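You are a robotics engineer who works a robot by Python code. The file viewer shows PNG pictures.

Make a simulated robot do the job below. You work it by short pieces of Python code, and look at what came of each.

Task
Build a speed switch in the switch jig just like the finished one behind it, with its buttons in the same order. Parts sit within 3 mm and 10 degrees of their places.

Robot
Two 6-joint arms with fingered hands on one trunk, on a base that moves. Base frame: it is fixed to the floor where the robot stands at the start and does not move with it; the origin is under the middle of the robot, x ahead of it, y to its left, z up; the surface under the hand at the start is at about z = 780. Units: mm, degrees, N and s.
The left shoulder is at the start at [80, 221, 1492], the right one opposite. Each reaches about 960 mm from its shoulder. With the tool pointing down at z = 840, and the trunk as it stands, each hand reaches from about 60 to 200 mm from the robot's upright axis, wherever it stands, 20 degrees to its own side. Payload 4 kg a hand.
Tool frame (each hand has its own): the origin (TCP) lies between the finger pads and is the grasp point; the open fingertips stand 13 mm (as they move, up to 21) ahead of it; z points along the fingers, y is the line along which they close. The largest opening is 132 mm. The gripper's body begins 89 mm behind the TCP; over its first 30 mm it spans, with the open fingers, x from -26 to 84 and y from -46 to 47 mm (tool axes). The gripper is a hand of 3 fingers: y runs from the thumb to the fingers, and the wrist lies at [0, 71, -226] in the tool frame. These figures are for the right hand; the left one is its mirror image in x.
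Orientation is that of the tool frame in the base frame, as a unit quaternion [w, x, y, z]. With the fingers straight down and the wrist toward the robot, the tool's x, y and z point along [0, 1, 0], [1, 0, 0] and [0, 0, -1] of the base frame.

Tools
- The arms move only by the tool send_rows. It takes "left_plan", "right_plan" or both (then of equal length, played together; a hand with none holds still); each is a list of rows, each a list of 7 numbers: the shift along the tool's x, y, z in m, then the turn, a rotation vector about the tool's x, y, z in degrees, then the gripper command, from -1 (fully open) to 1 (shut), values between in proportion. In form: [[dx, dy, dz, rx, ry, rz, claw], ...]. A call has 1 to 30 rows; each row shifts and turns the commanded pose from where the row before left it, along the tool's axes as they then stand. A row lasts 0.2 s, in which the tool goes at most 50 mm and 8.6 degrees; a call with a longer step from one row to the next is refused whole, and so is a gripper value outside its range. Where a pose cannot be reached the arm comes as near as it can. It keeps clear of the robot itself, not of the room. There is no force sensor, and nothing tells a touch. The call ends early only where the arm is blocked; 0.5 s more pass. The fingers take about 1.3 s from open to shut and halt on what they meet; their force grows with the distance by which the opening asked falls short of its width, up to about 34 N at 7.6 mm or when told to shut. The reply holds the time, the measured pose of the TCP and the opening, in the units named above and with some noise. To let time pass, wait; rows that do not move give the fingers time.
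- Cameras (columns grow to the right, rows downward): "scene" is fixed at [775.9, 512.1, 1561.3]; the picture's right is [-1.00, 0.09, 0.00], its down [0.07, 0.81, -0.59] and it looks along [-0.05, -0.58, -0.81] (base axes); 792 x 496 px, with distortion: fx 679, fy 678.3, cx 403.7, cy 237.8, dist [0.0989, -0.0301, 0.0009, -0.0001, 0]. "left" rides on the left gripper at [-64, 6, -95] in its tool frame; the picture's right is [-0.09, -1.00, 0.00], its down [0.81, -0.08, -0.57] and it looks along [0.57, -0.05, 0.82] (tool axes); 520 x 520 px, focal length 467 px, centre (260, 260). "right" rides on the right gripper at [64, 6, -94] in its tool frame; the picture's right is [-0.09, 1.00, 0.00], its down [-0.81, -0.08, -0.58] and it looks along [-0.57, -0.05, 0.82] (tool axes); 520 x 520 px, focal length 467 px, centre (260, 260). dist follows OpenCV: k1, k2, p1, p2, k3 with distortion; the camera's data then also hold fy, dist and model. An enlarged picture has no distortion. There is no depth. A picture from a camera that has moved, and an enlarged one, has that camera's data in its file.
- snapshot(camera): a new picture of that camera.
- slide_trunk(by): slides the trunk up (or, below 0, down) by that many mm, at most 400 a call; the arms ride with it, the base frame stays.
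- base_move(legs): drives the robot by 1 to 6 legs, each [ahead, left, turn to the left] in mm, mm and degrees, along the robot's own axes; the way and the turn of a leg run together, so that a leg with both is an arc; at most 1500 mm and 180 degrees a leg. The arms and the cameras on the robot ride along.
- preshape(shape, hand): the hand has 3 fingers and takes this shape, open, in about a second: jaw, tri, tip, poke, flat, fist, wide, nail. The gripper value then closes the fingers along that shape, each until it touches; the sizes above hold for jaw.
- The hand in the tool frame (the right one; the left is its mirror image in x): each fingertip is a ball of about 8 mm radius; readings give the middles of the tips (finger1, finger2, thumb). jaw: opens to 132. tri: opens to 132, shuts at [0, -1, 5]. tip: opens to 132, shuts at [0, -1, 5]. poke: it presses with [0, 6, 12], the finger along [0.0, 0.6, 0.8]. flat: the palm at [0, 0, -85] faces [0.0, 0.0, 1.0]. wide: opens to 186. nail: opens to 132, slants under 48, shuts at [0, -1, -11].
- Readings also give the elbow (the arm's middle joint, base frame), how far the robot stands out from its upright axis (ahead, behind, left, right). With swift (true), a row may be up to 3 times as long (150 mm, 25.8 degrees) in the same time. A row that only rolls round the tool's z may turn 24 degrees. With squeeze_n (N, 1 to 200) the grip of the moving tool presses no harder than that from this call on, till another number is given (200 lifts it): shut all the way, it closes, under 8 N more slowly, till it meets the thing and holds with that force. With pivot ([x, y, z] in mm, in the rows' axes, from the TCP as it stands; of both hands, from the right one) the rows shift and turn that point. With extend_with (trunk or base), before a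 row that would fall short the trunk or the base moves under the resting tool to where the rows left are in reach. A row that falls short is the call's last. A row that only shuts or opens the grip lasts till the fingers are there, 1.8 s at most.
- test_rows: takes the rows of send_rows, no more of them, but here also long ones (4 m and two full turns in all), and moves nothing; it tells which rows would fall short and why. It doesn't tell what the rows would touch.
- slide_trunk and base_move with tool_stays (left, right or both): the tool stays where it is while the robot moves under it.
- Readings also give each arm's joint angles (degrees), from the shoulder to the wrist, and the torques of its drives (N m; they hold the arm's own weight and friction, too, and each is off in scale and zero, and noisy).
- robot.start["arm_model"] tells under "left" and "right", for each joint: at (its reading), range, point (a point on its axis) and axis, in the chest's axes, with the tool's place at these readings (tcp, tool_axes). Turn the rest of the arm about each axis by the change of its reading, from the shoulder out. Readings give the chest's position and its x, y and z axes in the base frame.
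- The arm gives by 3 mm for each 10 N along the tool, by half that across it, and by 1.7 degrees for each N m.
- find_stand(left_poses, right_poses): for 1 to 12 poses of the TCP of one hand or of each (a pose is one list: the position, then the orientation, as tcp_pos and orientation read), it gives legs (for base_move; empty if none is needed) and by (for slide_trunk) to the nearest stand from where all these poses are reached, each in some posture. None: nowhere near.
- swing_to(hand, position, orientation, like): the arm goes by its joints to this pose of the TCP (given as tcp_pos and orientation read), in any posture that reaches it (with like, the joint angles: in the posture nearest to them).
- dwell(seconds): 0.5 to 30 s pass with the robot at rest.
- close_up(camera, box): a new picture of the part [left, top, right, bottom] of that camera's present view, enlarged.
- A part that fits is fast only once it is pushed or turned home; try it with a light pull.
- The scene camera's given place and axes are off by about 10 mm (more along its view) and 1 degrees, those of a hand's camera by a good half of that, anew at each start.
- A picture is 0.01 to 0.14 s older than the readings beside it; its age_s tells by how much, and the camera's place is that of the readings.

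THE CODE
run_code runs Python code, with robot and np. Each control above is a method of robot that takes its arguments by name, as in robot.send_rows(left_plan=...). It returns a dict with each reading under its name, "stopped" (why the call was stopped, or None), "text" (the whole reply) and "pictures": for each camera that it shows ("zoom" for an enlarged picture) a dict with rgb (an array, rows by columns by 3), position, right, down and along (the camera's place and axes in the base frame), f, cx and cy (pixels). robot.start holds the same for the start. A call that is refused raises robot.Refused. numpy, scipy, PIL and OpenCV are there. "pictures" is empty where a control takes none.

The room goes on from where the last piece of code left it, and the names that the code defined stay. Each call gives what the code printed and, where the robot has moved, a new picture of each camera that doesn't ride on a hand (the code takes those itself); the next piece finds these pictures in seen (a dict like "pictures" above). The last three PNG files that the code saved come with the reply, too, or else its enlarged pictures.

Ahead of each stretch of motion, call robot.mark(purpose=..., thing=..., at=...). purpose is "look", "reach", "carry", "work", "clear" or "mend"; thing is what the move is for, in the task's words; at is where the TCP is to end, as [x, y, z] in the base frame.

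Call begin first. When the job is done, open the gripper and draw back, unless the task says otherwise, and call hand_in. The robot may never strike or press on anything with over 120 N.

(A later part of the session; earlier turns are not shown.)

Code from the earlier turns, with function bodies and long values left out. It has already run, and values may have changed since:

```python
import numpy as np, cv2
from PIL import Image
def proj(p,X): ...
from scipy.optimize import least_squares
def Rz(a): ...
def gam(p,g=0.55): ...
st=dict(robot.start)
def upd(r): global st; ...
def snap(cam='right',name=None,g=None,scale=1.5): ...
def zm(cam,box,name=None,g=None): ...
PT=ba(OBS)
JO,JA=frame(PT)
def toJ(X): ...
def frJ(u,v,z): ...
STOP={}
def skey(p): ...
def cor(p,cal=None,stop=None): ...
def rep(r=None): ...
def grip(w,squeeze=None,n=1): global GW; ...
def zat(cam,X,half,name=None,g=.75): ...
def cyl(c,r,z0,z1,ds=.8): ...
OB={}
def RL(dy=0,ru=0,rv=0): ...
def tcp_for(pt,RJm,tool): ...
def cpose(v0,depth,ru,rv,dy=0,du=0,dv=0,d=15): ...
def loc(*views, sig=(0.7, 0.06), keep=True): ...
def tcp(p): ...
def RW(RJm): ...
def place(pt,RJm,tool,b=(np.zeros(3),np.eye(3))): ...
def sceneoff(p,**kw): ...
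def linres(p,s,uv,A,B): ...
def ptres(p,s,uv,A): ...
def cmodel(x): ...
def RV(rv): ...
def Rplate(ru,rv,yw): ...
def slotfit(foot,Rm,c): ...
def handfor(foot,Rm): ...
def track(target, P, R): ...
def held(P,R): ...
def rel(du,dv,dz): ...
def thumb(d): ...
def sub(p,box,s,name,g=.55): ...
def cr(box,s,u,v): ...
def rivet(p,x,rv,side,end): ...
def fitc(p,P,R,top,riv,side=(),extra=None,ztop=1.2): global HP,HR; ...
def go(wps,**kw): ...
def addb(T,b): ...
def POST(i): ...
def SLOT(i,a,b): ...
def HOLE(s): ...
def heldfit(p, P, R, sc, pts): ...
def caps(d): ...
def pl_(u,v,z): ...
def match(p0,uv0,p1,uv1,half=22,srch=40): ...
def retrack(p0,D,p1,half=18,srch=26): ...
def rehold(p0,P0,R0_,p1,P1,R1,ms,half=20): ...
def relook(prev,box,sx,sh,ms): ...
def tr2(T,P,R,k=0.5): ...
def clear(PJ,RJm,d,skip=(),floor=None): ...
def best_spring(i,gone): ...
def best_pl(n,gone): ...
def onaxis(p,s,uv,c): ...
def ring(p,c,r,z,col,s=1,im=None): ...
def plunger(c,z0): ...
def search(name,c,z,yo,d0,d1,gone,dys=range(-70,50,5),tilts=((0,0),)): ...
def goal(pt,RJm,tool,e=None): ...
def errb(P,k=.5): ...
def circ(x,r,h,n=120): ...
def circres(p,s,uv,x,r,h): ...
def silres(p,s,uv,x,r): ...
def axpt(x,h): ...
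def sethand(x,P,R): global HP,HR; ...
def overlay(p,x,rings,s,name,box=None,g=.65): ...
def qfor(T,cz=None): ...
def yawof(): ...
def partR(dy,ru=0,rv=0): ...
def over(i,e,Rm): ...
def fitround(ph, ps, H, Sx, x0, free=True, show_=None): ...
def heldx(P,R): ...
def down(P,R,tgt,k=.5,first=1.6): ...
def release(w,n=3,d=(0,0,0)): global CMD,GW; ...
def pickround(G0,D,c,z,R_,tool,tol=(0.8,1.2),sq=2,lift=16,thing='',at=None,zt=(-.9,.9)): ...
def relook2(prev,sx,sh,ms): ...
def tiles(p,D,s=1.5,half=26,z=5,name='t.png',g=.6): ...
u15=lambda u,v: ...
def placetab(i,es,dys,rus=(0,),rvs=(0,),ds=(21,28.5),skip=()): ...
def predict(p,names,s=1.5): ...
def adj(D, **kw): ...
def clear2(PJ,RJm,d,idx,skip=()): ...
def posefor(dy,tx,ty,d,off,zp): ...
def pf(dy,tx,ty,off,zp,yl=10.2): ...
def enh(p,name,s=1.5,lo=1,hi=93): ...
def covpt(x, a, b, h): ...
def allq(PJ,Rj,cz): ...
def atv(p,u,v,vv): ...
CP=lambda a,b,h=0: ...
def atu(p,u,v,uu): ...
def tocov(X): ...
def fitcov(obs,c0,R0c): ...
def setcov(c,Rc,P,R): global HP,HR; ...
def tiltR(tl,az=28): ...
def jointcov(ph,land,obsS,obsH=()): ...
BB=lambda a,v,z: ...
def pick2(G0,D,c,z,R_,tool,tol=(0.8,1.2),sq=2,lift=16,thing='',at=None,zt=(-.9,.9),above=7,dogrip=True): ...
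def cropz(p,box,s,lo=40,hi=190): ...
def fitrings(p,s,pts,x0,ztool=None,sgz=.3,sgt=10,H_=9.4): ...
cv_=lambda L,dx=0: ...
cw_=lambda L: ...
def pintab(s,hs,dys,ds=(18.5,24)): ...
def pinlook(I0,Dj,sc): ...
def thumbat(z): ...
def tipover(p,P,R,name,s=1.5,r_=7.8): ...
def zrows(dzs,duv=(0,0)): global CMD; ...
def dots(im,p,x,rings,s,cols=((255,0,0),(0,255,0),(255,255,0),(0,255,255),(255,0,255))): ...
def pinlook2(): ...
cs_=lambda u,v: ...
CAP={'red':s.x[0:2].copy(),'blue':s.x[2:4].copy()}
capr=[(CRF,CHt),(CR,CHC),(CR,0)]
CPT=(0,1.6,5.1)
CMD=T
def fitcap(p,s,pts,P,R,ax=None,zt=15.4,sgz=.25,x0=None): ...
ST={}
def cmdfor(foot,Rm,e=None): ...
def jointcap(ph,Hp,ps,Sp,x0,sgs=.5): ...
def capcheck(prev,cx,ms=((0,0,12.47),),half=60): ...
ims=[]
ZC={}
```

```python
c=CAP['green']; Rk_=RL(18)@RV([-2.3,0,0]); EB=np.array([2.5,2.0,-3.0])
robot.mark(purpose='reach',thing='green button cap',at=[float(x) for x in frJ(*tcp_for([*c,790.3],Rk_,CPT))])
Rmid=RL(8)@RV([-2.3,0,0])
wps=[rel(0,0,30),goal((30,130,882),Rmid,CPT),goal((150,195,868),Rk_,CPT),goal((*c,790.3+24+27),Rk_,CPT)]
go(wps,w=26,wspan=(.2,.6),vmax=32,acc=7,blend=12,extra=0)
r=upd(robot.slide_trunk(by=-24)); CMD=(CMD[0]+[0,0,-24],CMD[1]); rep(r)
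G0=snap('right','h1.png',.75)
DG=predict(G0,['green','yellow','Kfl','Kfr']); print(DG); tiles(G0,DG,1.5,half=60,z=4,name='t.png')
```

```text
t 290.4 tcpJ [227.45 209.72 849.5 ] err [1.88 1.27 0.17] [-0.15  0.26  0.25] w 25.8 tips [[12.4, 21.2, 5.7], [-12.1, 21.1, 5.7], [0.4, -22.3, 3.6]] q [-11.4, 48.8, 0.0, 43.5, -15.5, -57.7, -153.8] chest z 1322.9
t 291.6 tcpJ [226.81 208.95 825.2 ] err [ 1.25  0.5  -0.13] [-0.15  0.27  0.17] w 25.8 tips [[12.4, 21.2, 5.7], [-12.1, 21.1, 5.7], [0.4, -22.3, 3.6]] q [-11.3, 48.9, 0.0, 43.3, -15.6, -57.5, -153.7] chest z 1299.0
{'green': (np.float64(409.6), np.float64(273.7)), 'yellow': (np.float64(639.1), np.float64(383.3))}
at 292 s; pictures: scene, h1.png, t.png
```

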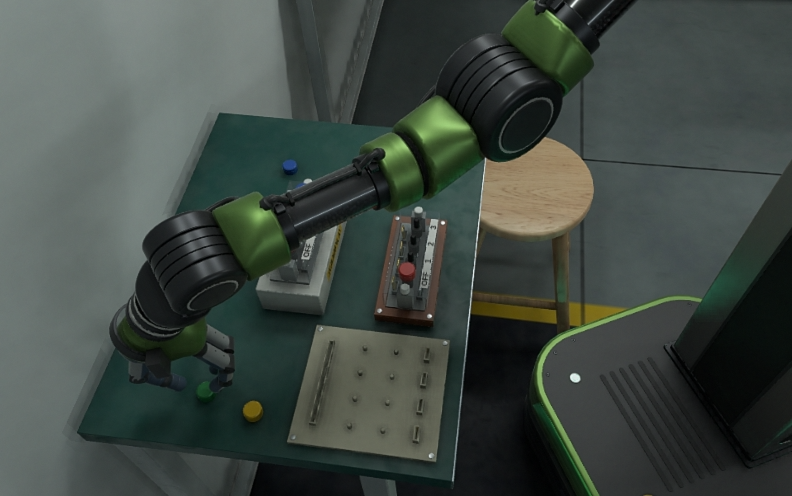

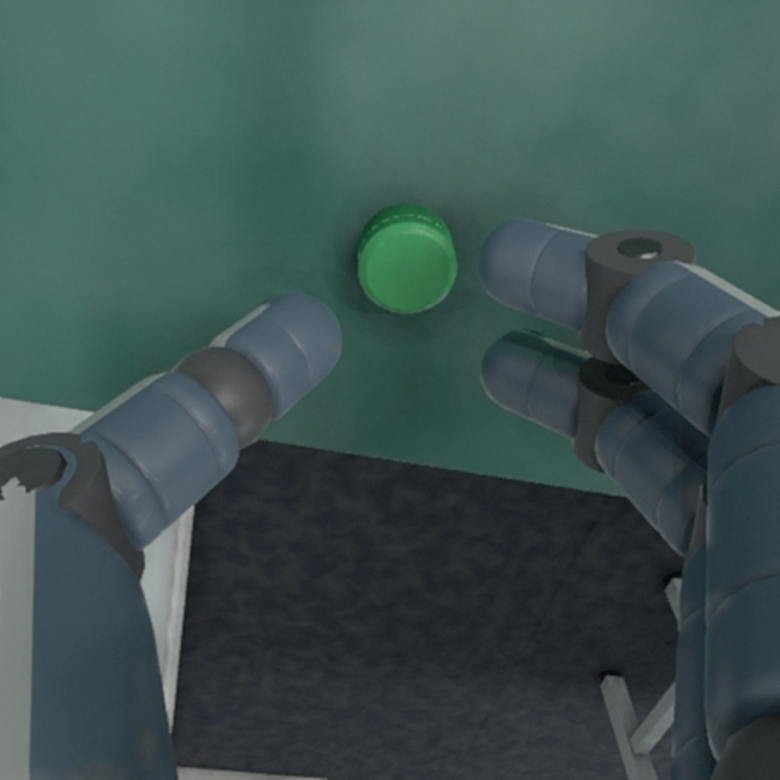

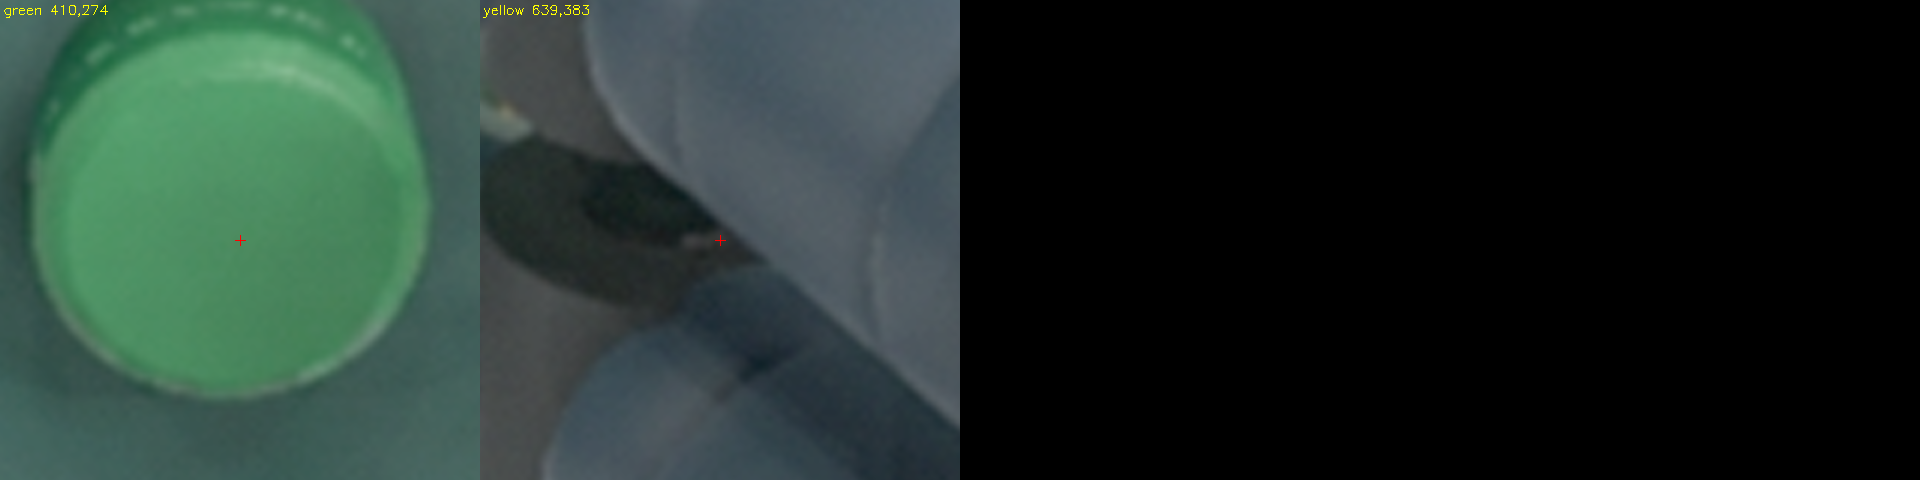

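```python
P,R=loc((G0,1.5,{'green':(408.1,270.7)}),keep=False,sig=(1.2,.1))
EB=Rz(-JA)@(P-CMD[0]); print('EB',EB)
e=EB+[0.3,0.3,0.2]
go([goal([*c,790.5+9],Rk_,CPT,e),goal([*c,790.5],Rk_,CPT,e)],vmax=8,acc=3,blend=3,extra=1)
H1=snap('right')
ZH=zm('right',[200,140,360,300],'zh.png',.75)
Z=zat('scene',frJ(*c,790),35,'z1.png')
```

```text
loc [-0.28  0.54  0.25  0.01  0.    0.  ] res [0.1] tcpJ [227.8  209.02 825.17]
EB [ 2.23  0.56 -0.16]
t 293.2 tcpJ [227.   211.57 795.4 ] err [ 1.47  1.97 -0.09] [-0.16  0.01  0.25] w 25.7 tips [[12.4, 21.2, 5.7], [-12.1, 21.1, 5.7], [0.4, -22.3, 3.6]] q [-11.5, 50.2, 0.0, 35.7, -17.0, -51.5, -151.4] chest z 1299.0
at 293 s; pictures: scene, zh.png, z1.png
```

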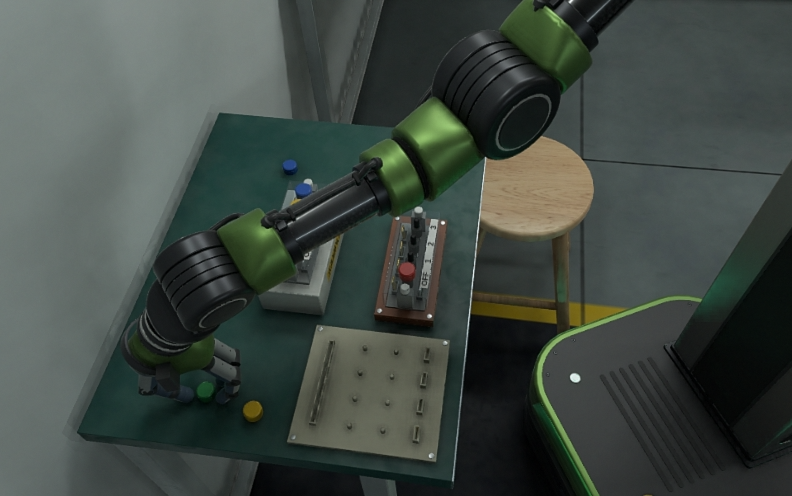

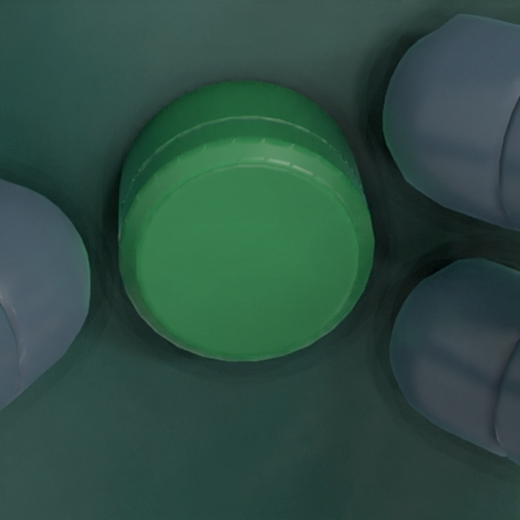

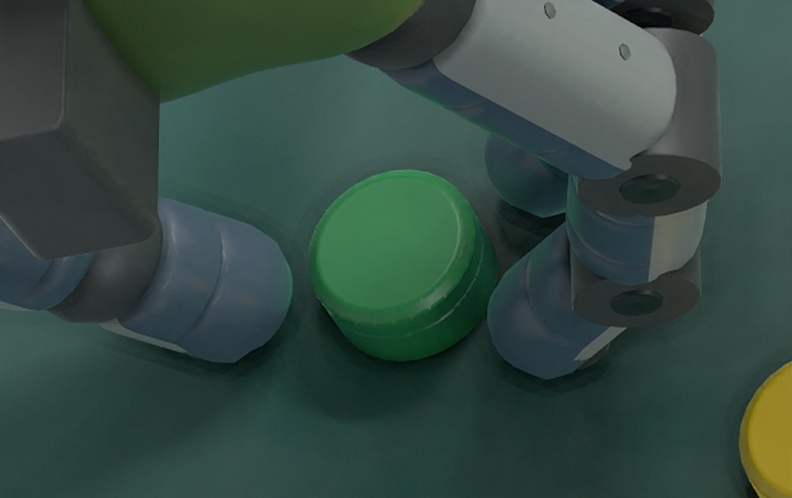

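```python
capr=[(9.25,12.47),(10.85,11.4),(11.15,0)]
def tablefit(ph,pts,c,sg=1.0):
    k=skey(ph)
    x=np.r_[c,779.7,0,0]
    def f(y):
        STOP[k]=np.r_[y,0,0,0]
        return np.r_[[circres(ph,1,uv,x,r_,h)/.15 for (r_,h),L in pts for uv in L],y/sg]
    s=least_squares(f,np.zeros(3),loss='soft_l1'); f(s.x); print(np.round(s.fun,1)); P,R=tcp(ph)
    print('tcp',toJ(P),'foot in tool',R.T@(frJ(*x[:3])-P),'off',R.T@(frJ(*c,790.3)-P)-np.array(CPT)); return P,R
pts=[(capr[0],[(250,164),(358,255),(136,255),(320,183),(180,181)]),(capr[1],[(374,245),(119,250),(245,361),(325,333),(165,335)]),(capr[2],[(240,80),(300,92),(180,96),(140,135)])]
P,R=tablefit(ZH,pts,c)
overlay(ZH,np.r_[c,779.7,0,0],capr,1.5,'o.png')
ims=gam(Z,.75).copy()
for t in st['right_fingertips']:
    X=P+R@np.array(t); q=proj(cor(Z),X)[0]; rr=8*Z['f']/np.linalg.norm(X-Z['position']); cv2.circle(ims,(int(q[0]),int(q[1])),int(rr),(0,255,255),1); print(toJ(X))
Image.fromarray(ims).save('o2.png')
```

```text
[-0.8  0.9  2.   0.5  2.1  0.2  1.   0.5 -0.6 -0.6 -0.3  0.1 -0.3 -2.  -0.2 -0.3 -0.5]
tcp [226.74 211.35 794.08] foot in tool [ 1.25  0.23 14.4 ] off [ 1.25 -0.94 -1.29]
[210.24 192.9  789.26]
[202.72 216.21 789.26]
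[247.9  217.85 789.56]
at 293 s; pictures: o.png, o2.png
```

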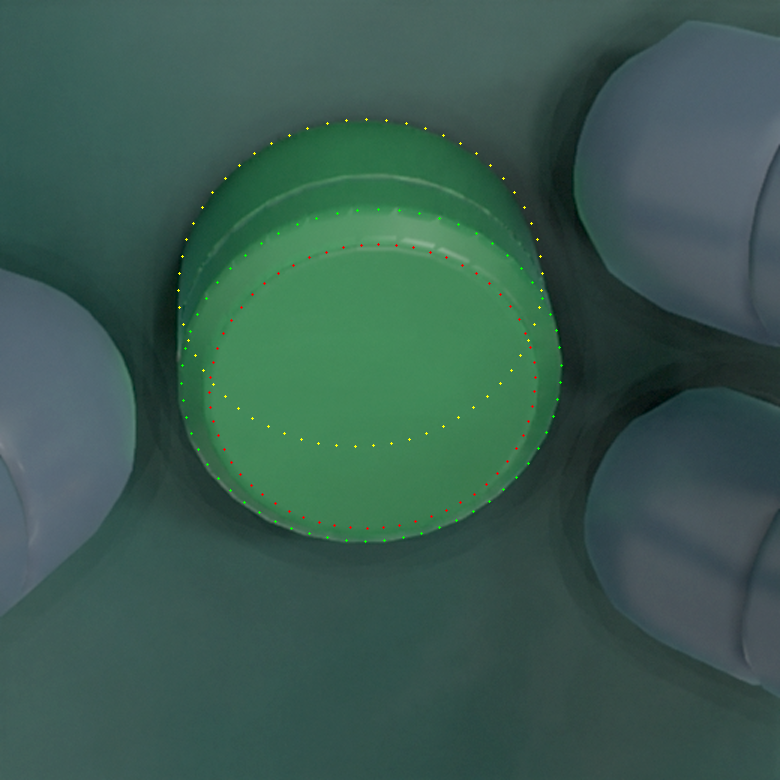

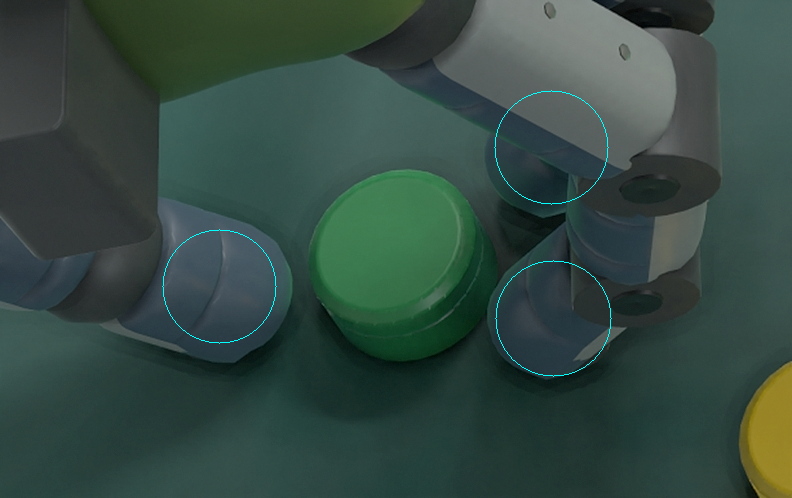

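```python
grip(0,squeeze=5)
ZH0=zm('right',[200,140,360,300],'zh0.png',.75)
robot.mark(purpose='carry',thing='green button cap',at=[float(x) for x in frJ(0,14,852)])
go([rel(0,0,20)],vmax=7,acc=3)
ZH=zm('right',[200,140,360,300],'zh.png',.75)
Z3=zat('scene',frJ(*c,808),30,'z3.png')
```

```text
t 294.4 tcpJ [227.29 211.64 795.4 ] err [ 1.76  2.04 -0.09] [ 0.14 -0.16  0.24] w 12.2 tips [[11.6, 13.9, 6.1], [-12.0, 13.3, 5.4], [-0.1, -17.1, 4.3]] q [-11.5, 50.1, 0.0, 36.0, -17.0, -51.5, -151.3] chest z 1298.9
t 295.9 tcpJ [226.91 209.8  813.6 ] err [ 1.38  0.2  -1.89] [-0.1   0.11  0.41] w 12.2 tips [[11.6, 13.9, 6.1], [-12.0, 13.3, 5.4], [-0.1, -17.1, 4.3]] q [-11.4, 49.1, 0.0, 41.1, -16.0, -55.6, -153.0] chest z 1298.9
at 296 s; pictures: scene, zh0.png, zh.png, z3.png
```

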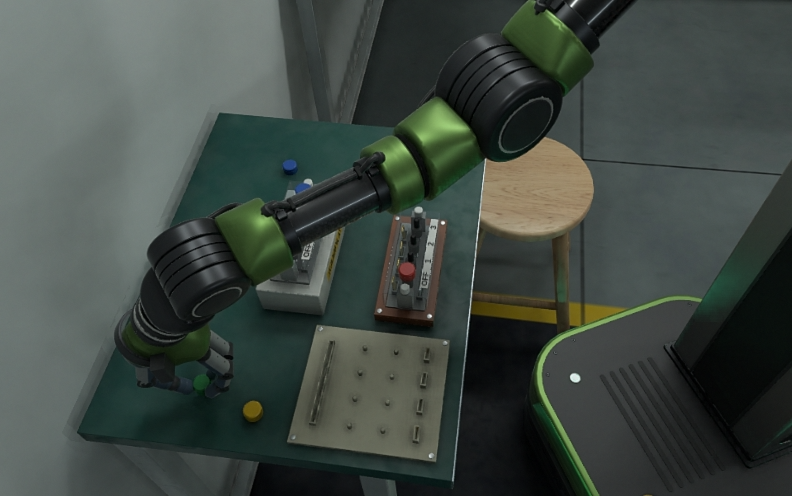

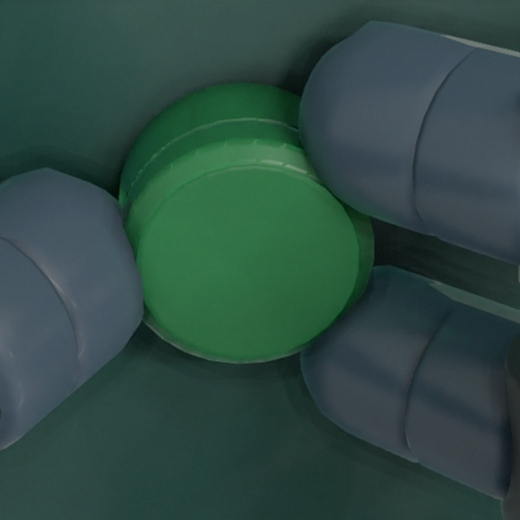

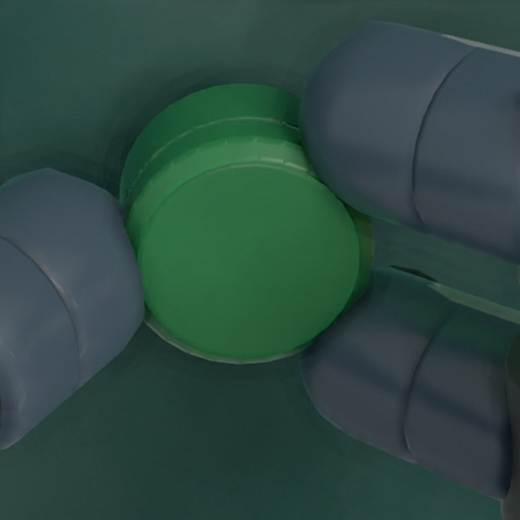

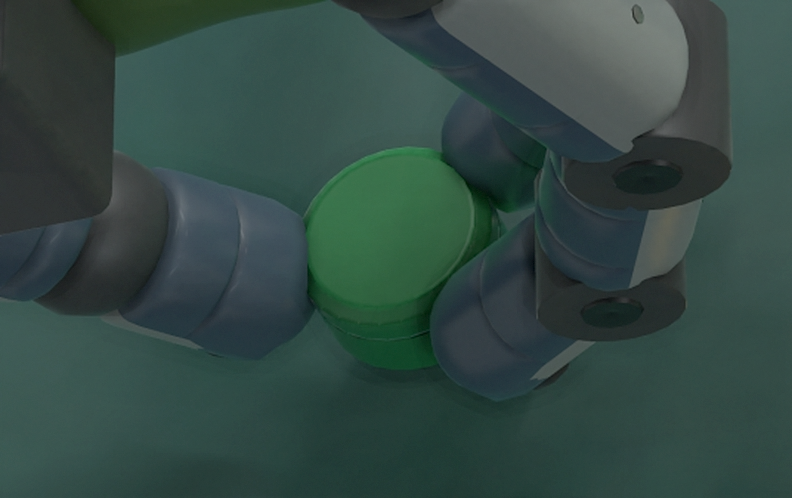

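```python
P,R=tcp(ZH)
Hp=[(capr[0],[(250,163),(358,255),(180,181),(300,173),(145,222),(310,342),(180,342)]),(capr[1],[(375,248),(245,363),(290,355),(165,338)]),(capr[2],[(240,84),(290,91),(180,100),(140,138)])]
x=fitcap(ZH,1,Hp,P,R,zt=14.9)
OB['capred']=cyl(ST['red'][:2],11.2,835.4,847.9)
Rm=partR(10); Ph,Rh=handfor(np.r_[ST['green'][:2],835.0],Rm)
for d_ in (29,36,40): print(d_,clear(toJ(Ph),Rz(-JA)@Rh,d_,skip=('pl2',)))
EB=np.array([1.8,1.0,-2.8])
wps=[rel(-10,0,22),cmdfor((130,190,852),partR(16)),cmdfor((20,115,866),partR(12)),cmdfor((*ST['green'][:2]+[0,14],864),Rm),cmdfor((*ST['green'][:2],853),Rm)]
go(wps,vmax=30,acc=7,blend=12,extra=1)
A1=snap('right','h1.png',.7)
ZA=zat('scene',frJ(0,14,848),26,'z1.png',.65)
ZH=zm('right',[200,140,360,300],'zh.png',.75)
names=['st_yellow','st_blue','Jnr','Jfr','Jnl','Jfl','Knr','Kfr','g0','g1','g2','pegA','Knl','Kfl']
DA=predict(A1,names); print(DA); tiles(A1,DA,name='t.png')
```

```text
[ 0.2  0.7  2.6  0.3  2.5  3.2  3.7  0.6  0.  -0.3  0.2 -0.3  0.2  0.2 -0.5 -0.8  1.7  1.6]
part [227.52 209.12 799.07   1.2    1.1 ] foot in tool [ 0.63  0.37 14.7 ] axis in tool deg [1.36 1.83]
29 (3.2, 'capred', 4)
36 (5.4, 'cover', 13)
40 (5.5, 'cover', 13)
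t 299.6 tcpJ [  0.58  13.97 870.1 ] err [ 2.03  0.08 -0.36] [-0.14 -0.12 -0.04] w 12.2 tips [[11.6, 13.9, 6.1], [-12.0, 13.3, 5.4], [0.1, -15.4, 3.4]] q [-13.3, 3.2, 0.0, 123.3, -20.2, -93.0, -155.7] chest z 1297.2
{'st_yellow': (np.float64(423.7), np.float64(140.9)), 'Jnl': (np.float64(484.2), np.float64(403.1)), 'Jfl': (np.float64(278.5), np.float64(390.9)), 'Knr': (np.float64(532.4), np.float64(462.2)), 'Kfr': (np.float64(67.5), np.float64(435.4)), 'g0': (np.float64(253.2), np.float64(502.1)), 'g1': (np.float64(362.6), np.float64(506.5)), 'g2': (np.float64(357.2), np.float64(570.2)), 'pegA': (np.float64(254.9), np.float64(566.0)), 'Knl': (np.float64(472.7), np.float64(700.3)), 'Kfl': (np.float64(120.2), np.float64(686.6))}
at 300 s; pictures: scene, z1.png, zh.png, t.png
```

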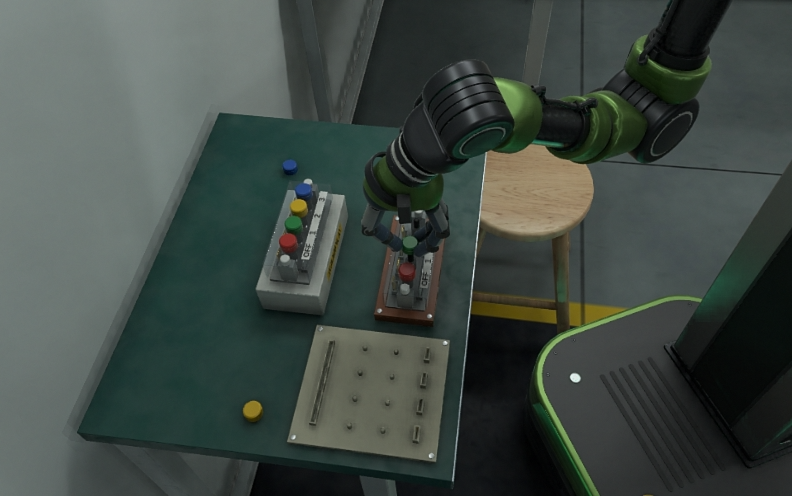

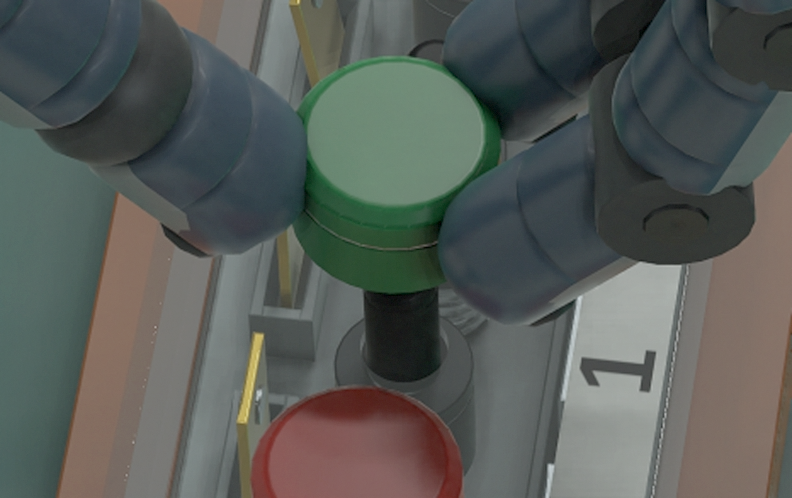

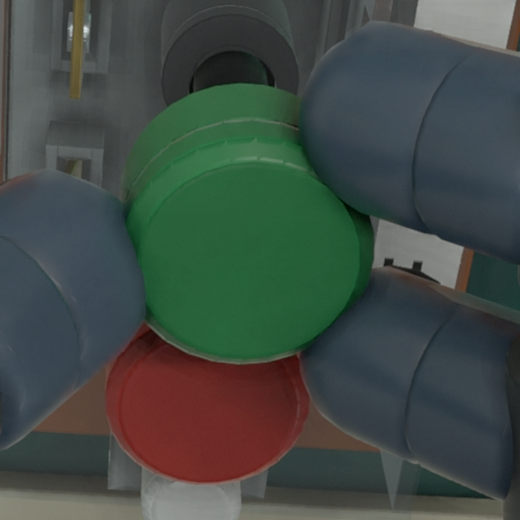

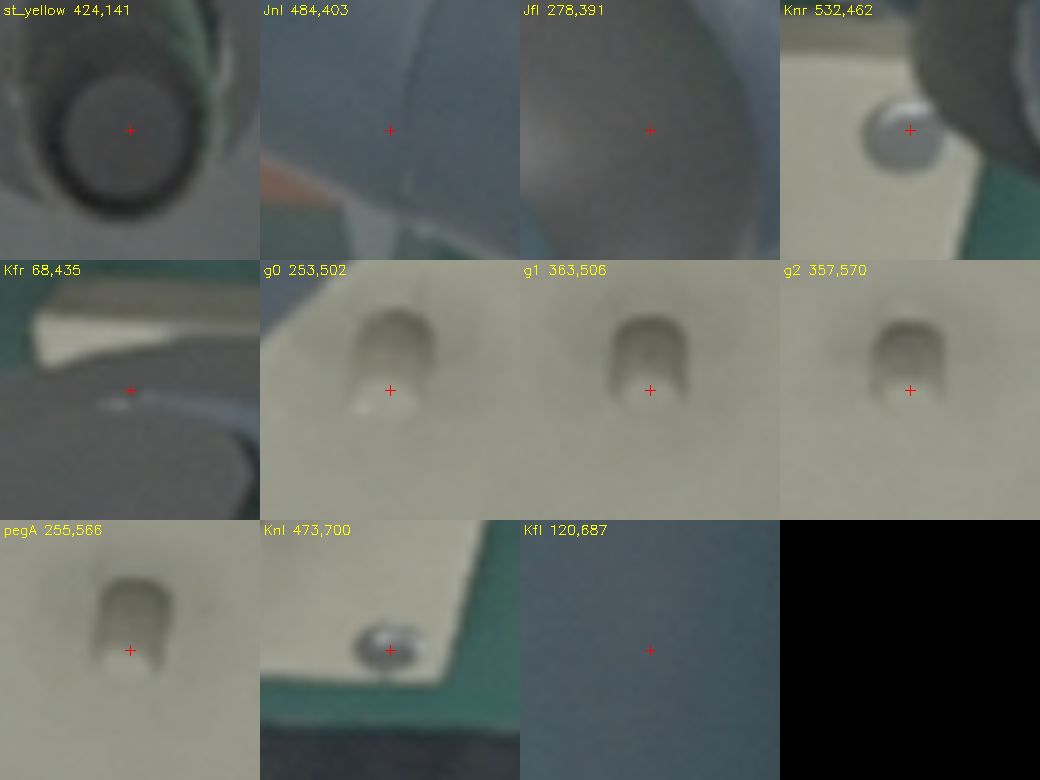

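```python
DA2=adj(DA,st_yellow=(123,133),Knr=(905,135),g0=(387,397),g1=(649,394),g2=(908,394),pegA=(127,659),Knl=(390,649))
P,R=loc((A1,1.5,DA2),keep=False,sig=(.8,.12))
capr=[(9.35,12.47),(10.9,11.4),(11.15,0)]
Hp=[(capr[0],[(250,163),(359,255),(180,183),(300,173),(145,224),(310,342),(180,342)]),(capr[1],[(375,248),(245,363),(290,355),(165,338)]),(capr[2],[(240,84),(290,91),(180,100),(140,138)])]
Sp=[(capr[0],[(396,62),(485,135),(396,208),(308,138),(458,83),(335,84),(335,190),(450,192)]),(capr[1],[(396,56),(500,135),(300,108)]),(capr[2],[(395,293),(345,281),(308,252),(430,289)])]
x,P,R=jointcap(ZH,Hp,ZA,Sp,heldx(P,R))
ims=gam(ZA,.65).copy(); dots(ims,ZA,x,capr,1); dots(ims,ZA,np.r_[ST['green'],0,0],[(3.9,-8),(3.9,-13.5)],1,cols=((0,255,255),)); Image.fromarray(ims).save('o2.png'); overlay(ZH,x,capr,1.5,'o.png')
print('err',Rz(-JA)@(P-CMD[0]))
```

```text
loc [-0.19 -0.08 -0.19 -0.01  0.04 -0.04] res [0.3 0.5 0.4 0.3 0.  0.7 0.8] tcpJ [  0.03  14.82 870.08]
res [-0.7  1.   0.3 -0.2  0.5  2.3  2.8  0.4 -0.7 -1.  -0.4 -0.1  0.2  0.5  0.  -0.1 -0.9 -0.4 -2.1 -1.3 -1.1 -0.7 -0.4  0.  -1.   0.   0.1 -0.4  0.   0.2  0.5  0.1 -0.2
  0.2  0.5]
part [ -0.61  13.7  855.56   0.15   0.91] foot in tool [ 0.65  0.5  14.51] axis in tool deg [1.84 0.92]
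err [ 1.59  1.   -0.44]
at 300 s; pictures: o2.png, o.png
```

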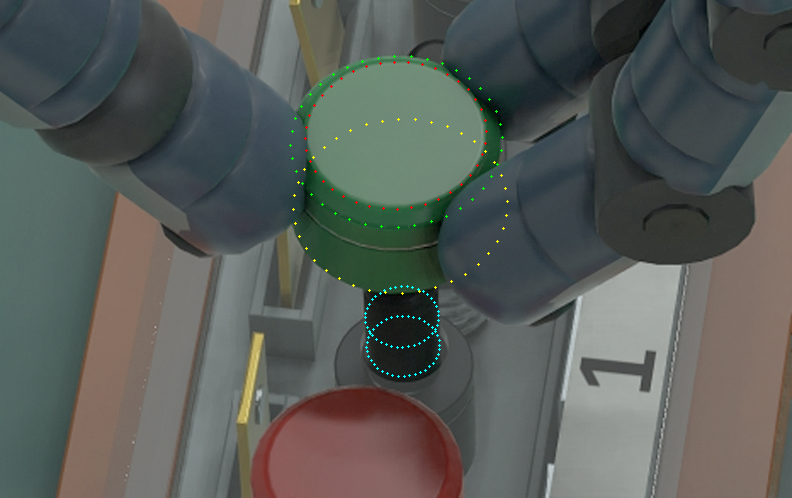

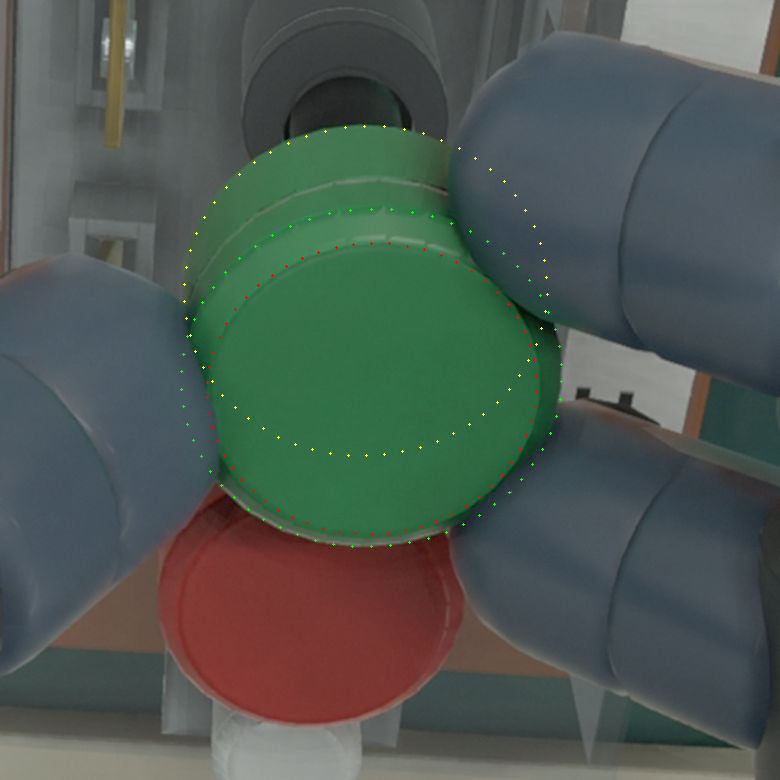

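```python
pv=(A1,dict(DA2),ZA,P,R); EB=Rz(-JA)@(P-CMD[0])
go([rel(0,0,844.6-x[2])],vmax=4,acc=2.5,blend=0,extra=1)
pv=capcheck(pv,frJ(0,14,848))
```

```text
t 300.8 tcpJ [ -0.91  15.46 860.2 ] err [0.54 1.57 0.69] [-0.14 -0.12 -0.04] w 12.1 tips [[12.0, 14.4, 5.4], [-12.0, 13.3, 5.4], [-0.3, -17.3, 4.5]] q [-13.5, 2.5, 0.0, 122.1, -20.3, -91.3, -154.9] chest z 1297.2
['st_yellow', 'g0', 'g1', 'g2', 'pegA', 'Knl']
loc [-0.01  0.15 -0.29 -0.03 -0.   -0.05] res [0.3 0.4 0.4 0.2 0.1 0.6] tcpJ [ -0.11  15.73 859.28]
match 0.9550743
slide [ 0.23 -0.07  0.01] res [ 0.4 -0.1  0.2 -0.4  0. ] foot [ -0.8   14.68 844.63]
held [ -0.8   14.68 844.63   0.15   0.91] err [ 1.4   1.98 -0.41]
at 301 s; pictures: scene, o2.png, o.png
```

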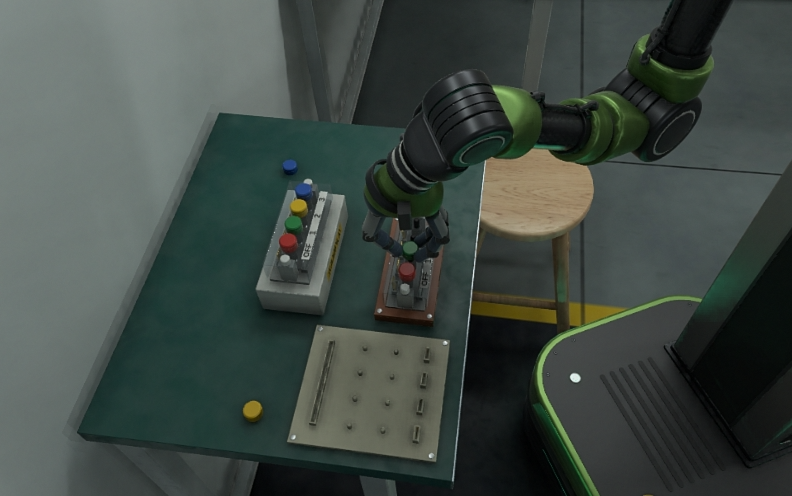

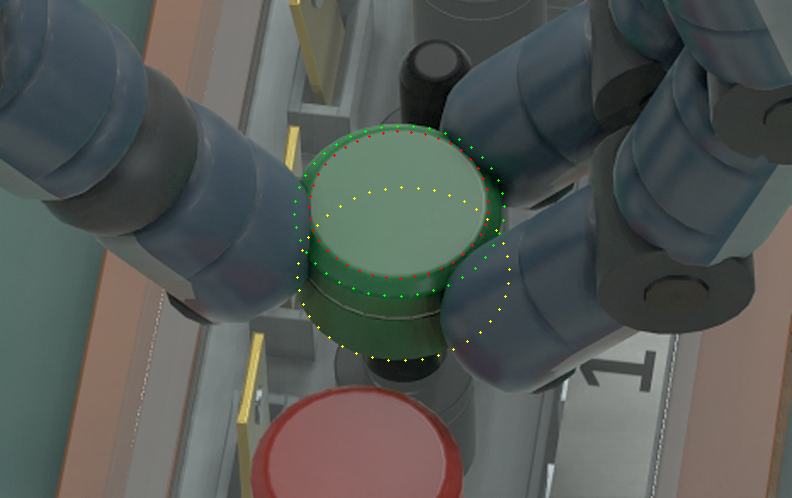

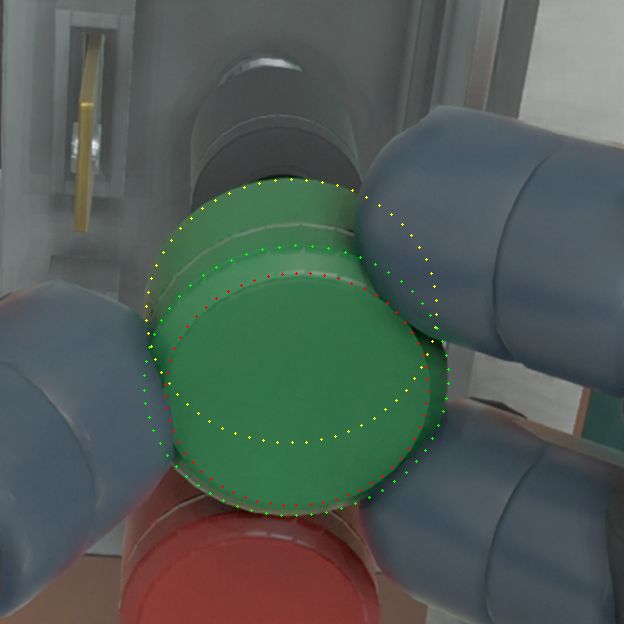

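```python
zrows([-1.0,-1.5,-2,-2,-1.6,-1.0,-.6,0],duv=(.25,-.6))
pv=capcheck(pv,frJ(0,14,848))
```

```text
t 302.5 tcpJ [  0.7  14.3 851.8] err [1.9  1.02 1.99] [-0.14 -0.12 -0.04] w 12.2 tips [[12.0, 14.4, 5.4], [-12.0, 13.3, 5.4], [-0.3, -17.3, 4.5]] q [-13.2, 1.7, 0.0, 121.3, -20.1, -89.7, -154.6] chest z 1297.3
['st_yellow', 'Knr', 'g0', 'g1', 'g2', 'pegA', 'Knl']
loc [-0.39 -1.43 -0.4  -0.06  0.01 -0.01] res [0.5 0.6 0.3 0.3 0.2 0.1 0.4] tcpJ [  0.69  13.92 850.19]
match 0.9589915
slide [ 0.17 -0.01  0.  ] res [ 0.  -0.   0.2 -0.   0. ] foot [ -0.05  12.84 835.58]
held [ -0.05  12.84 835.58   0.17   0.87] err [1.89 0.74 0.24]
at 303 s; pictures: scene, o2.png, o.png
```

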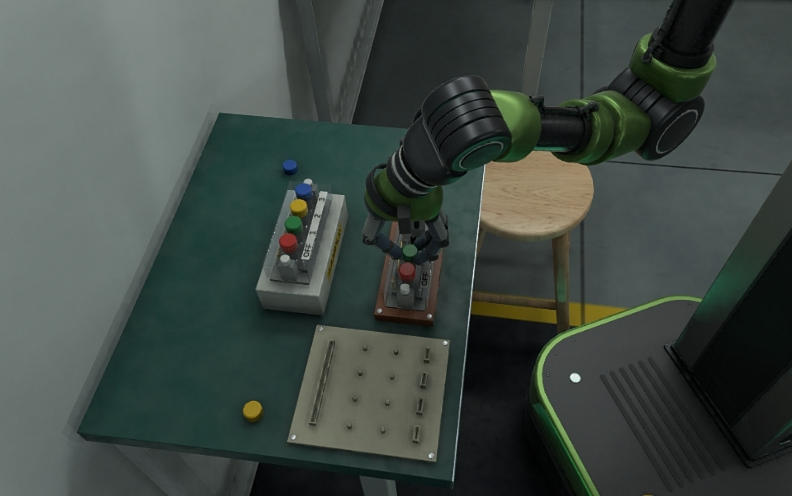

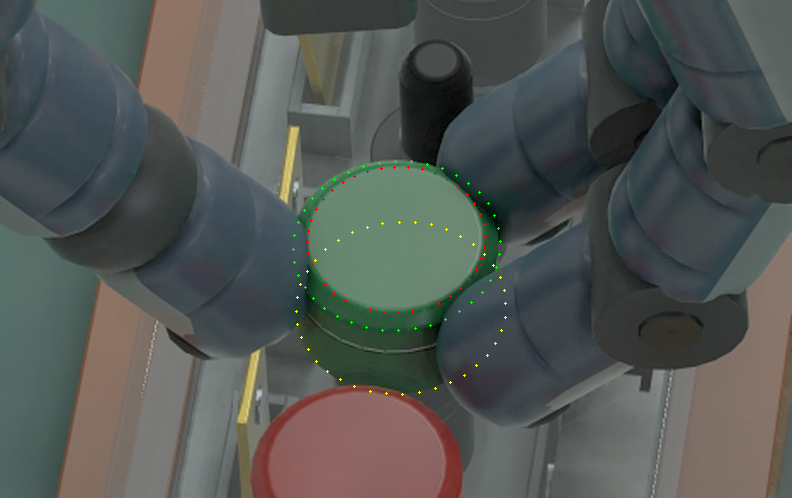

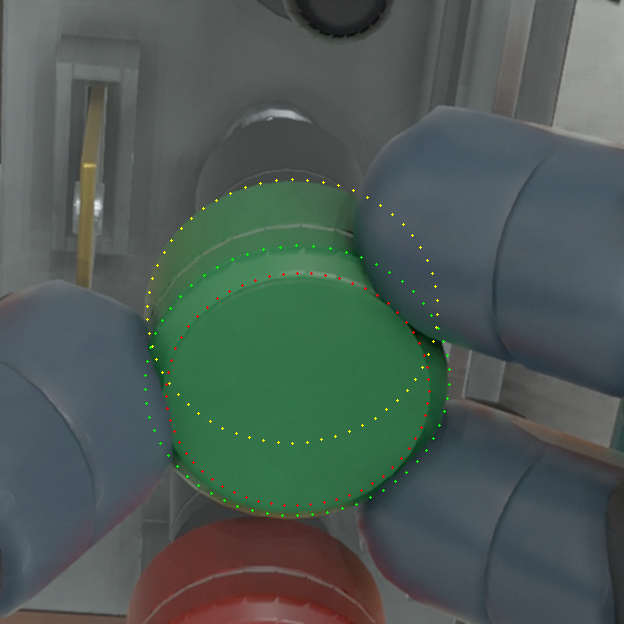

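```python
zrows([-.9,0],duv=(0,.3))
robot.mark(purpose='clear',thing='green button cap',at=[float(x) for x in frJ(0,14,878)])
release(24,n=3,d=(0,0,1.0))
Zr=zat('scene',frJ(0,22,848),30,'z1.png',.65)
zm('right',[170,100,390,320],'zh.png',.75);
```

```text
t 303.1 tcpJ [  0.43  13.31 850.5 ] err [ 1.63 -0.18  1.59] [-0.14 -0.12 -0.04] w 12.6 tips [[12.0, 14.4, 5.4], [-12.2, 11.7, 5.2], [-0.3, -17.3, 4.5]] q [-13.2, 1.7, 0.0, 121.1, -20.1, -89.6, -154.6] chest z 1297.3
t 304.6 tcpJ [  0.05  13.63 849.8 ] err [ 1.24  0.14 -0.11] [-0.3  -0.15 -0.04] w 21.2 tips [[12.4, 20.7, 6.1], [-11.4, 19.8, 5.4], [0.0, -21.1, 5.2]] q [-13.3, 1.5, 0.0, 121.2, -20.2, -89.5, -154.4] chest z 1297.2
at 305 s; pictures: scene, z1.png, zh.png
```

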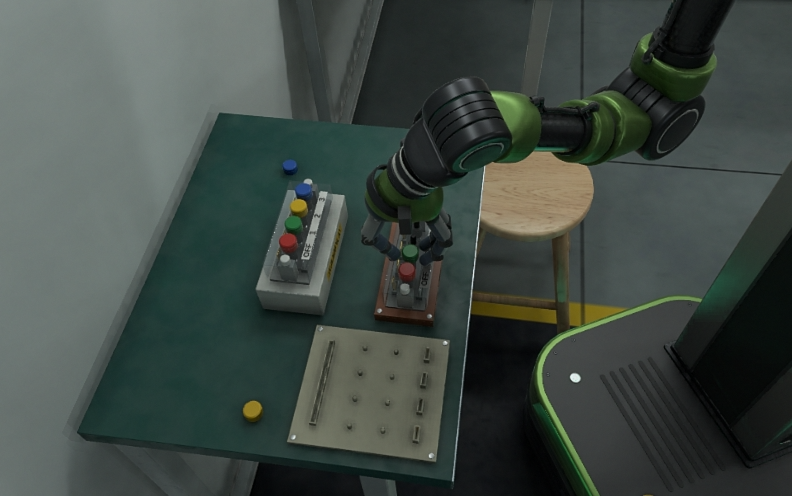

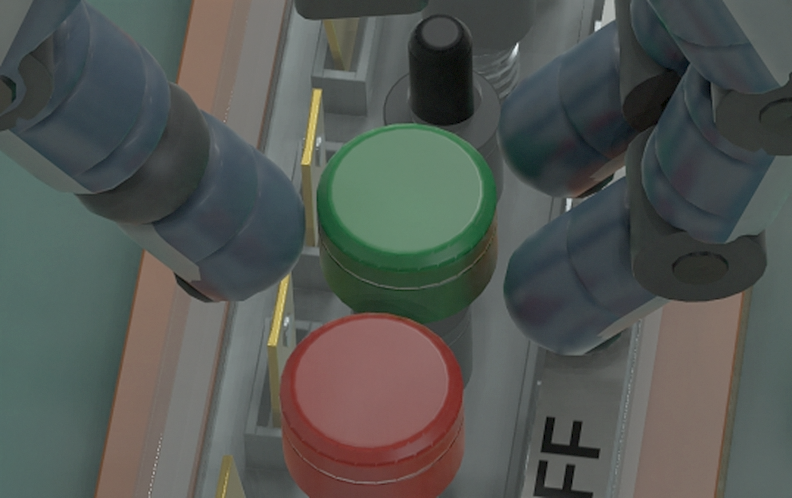

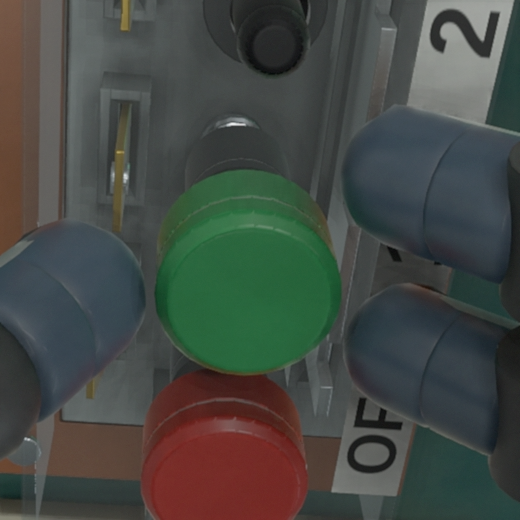

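```python
c=CAP['yellow']; Rk_=RL(12)@RV([-2.3,0,0]); EB=np.array([1.7,1.2,-.8])
robot.mark(purpose='reach',thing='yellow button cap',at=[float(x) for x in frJ(*tcp_for([*c,790.3],Rk_,CPT))])
wps=[rel(0,0,33),goal((25,120,880),Rk_,CPT),goal((130,212,845),Rk_,CPT),goal((*c,790.3+27),Rk_,CPT)]
go(wps,w=26,wspan=(.2,.6),vmax=32,acc=7,blend=12,extra=1)
G0=snap('right','h1.png',.75)
DG=predict(G0,['yellow']); print(DG); tiles(G0,DG,1.5,half=60,z=4,name='t.png')
Zr=zat('scene',frJ(0,0,838),60,'z1.png',.65)
```

```text
t 308.1 tcpJ [163.52 226.84 823.9 ] err [0.65 0.77 0.77] [-0.13  0.02 -0.24] w 26.6 tips [[12.3, 20.9, 4.4], [-12.4, 20.7, 6.1], [-0.4, -21.7, 3.8]] q [-17.0, 41.1, 0.0, 57.3, -21.8, -67.2, -143.2] chest z 1298.6
{'yellow': (np.float64(416.0), np.float64(272.3))}
at 308 s; pictures: scene, h1.png, t.png, z1.png
```

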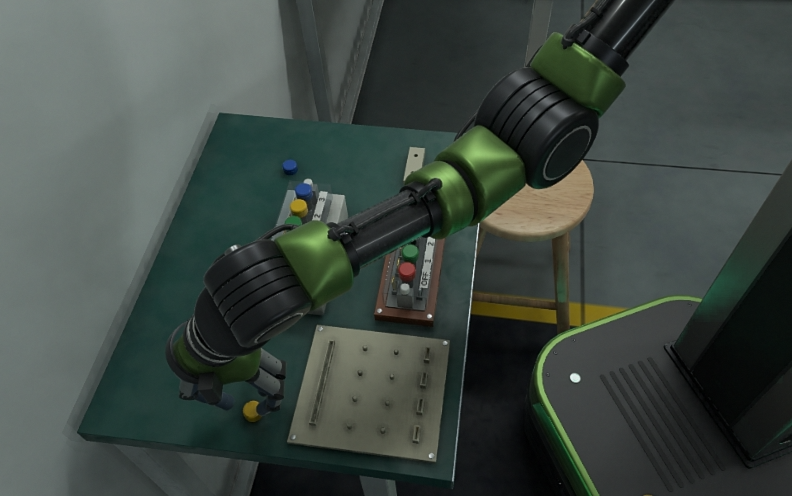

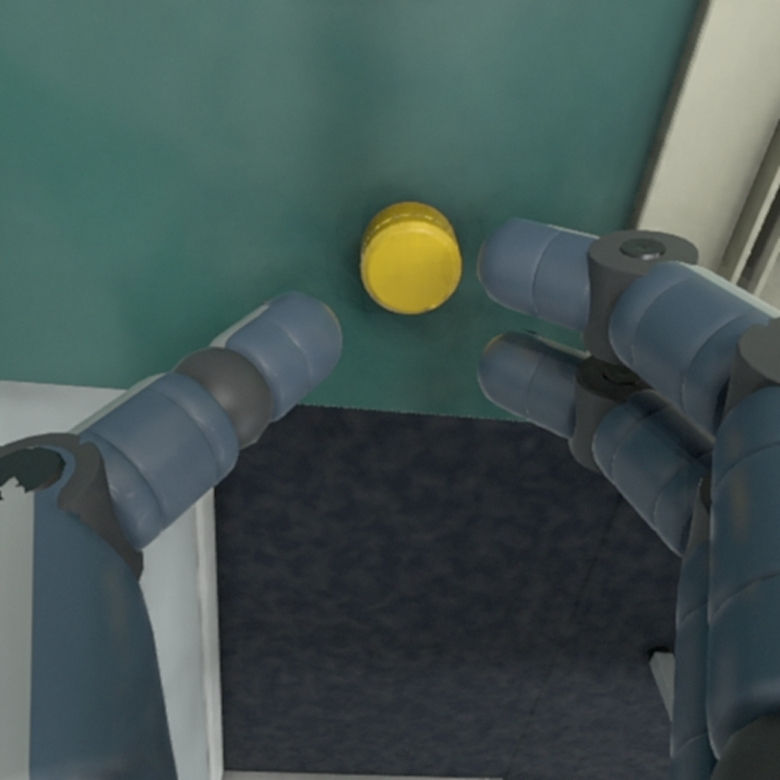

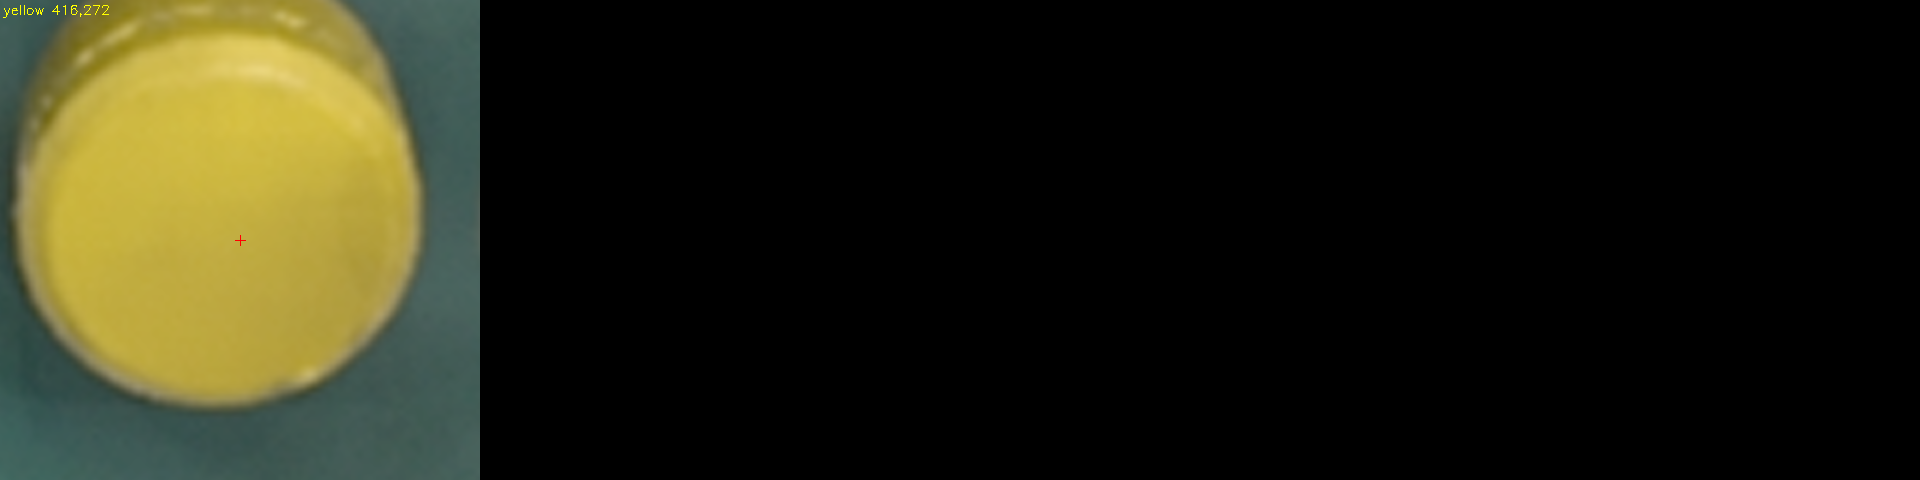

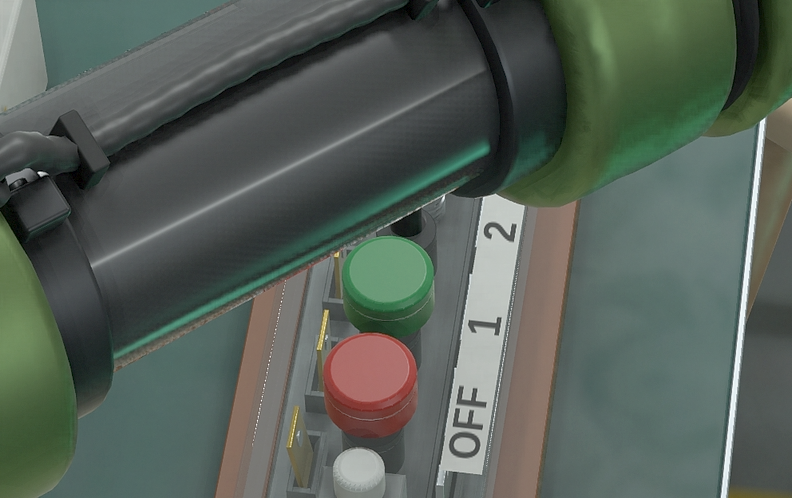

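```python
P,R=loc((G0,1.5,{'yellow':(411,270.6)}),keep=False,sig=(1.2,.1))
EB=Rz(-JA)@(P-CMD[0]); print('EB',EB)
e=EB+[-0.2,0.5,-.5]
go([goal([*c,790.5+9],Rk_,CPT,e),goal([*c,790.5],Rk_,CPT,e)],vmax=8,acc=3,blend=3,extra=1)
ZH=zm('right',[200,140,360,300],'zh.png',.75)
Z=zat('scene',frJ(*c,790),35,'z1.png')
```

```text
loc [-0.96  0.4   0.19  0.01  0.01  0.01] res [0.2] tcpJ [164.55 226.68 823.61]
EB [1.69 0.6  0.47]
t 309.7 tcpJ [164.48 226.26 795.9 ] err [1.4  0.08 0.34] [-0.13  0.02 -0.24] w 26.6 tips [[12.3, 20.9, 4.4], [-12.4, 20.7, 6.1], [-0.4, -21.7, 3.8]] q [-16.9, 41.3, 0.0, 52.3, -22.6, -62.7, -141.3] chest z 1298.6
at 310 s; pictures: scene, zh.png, z1.png
```

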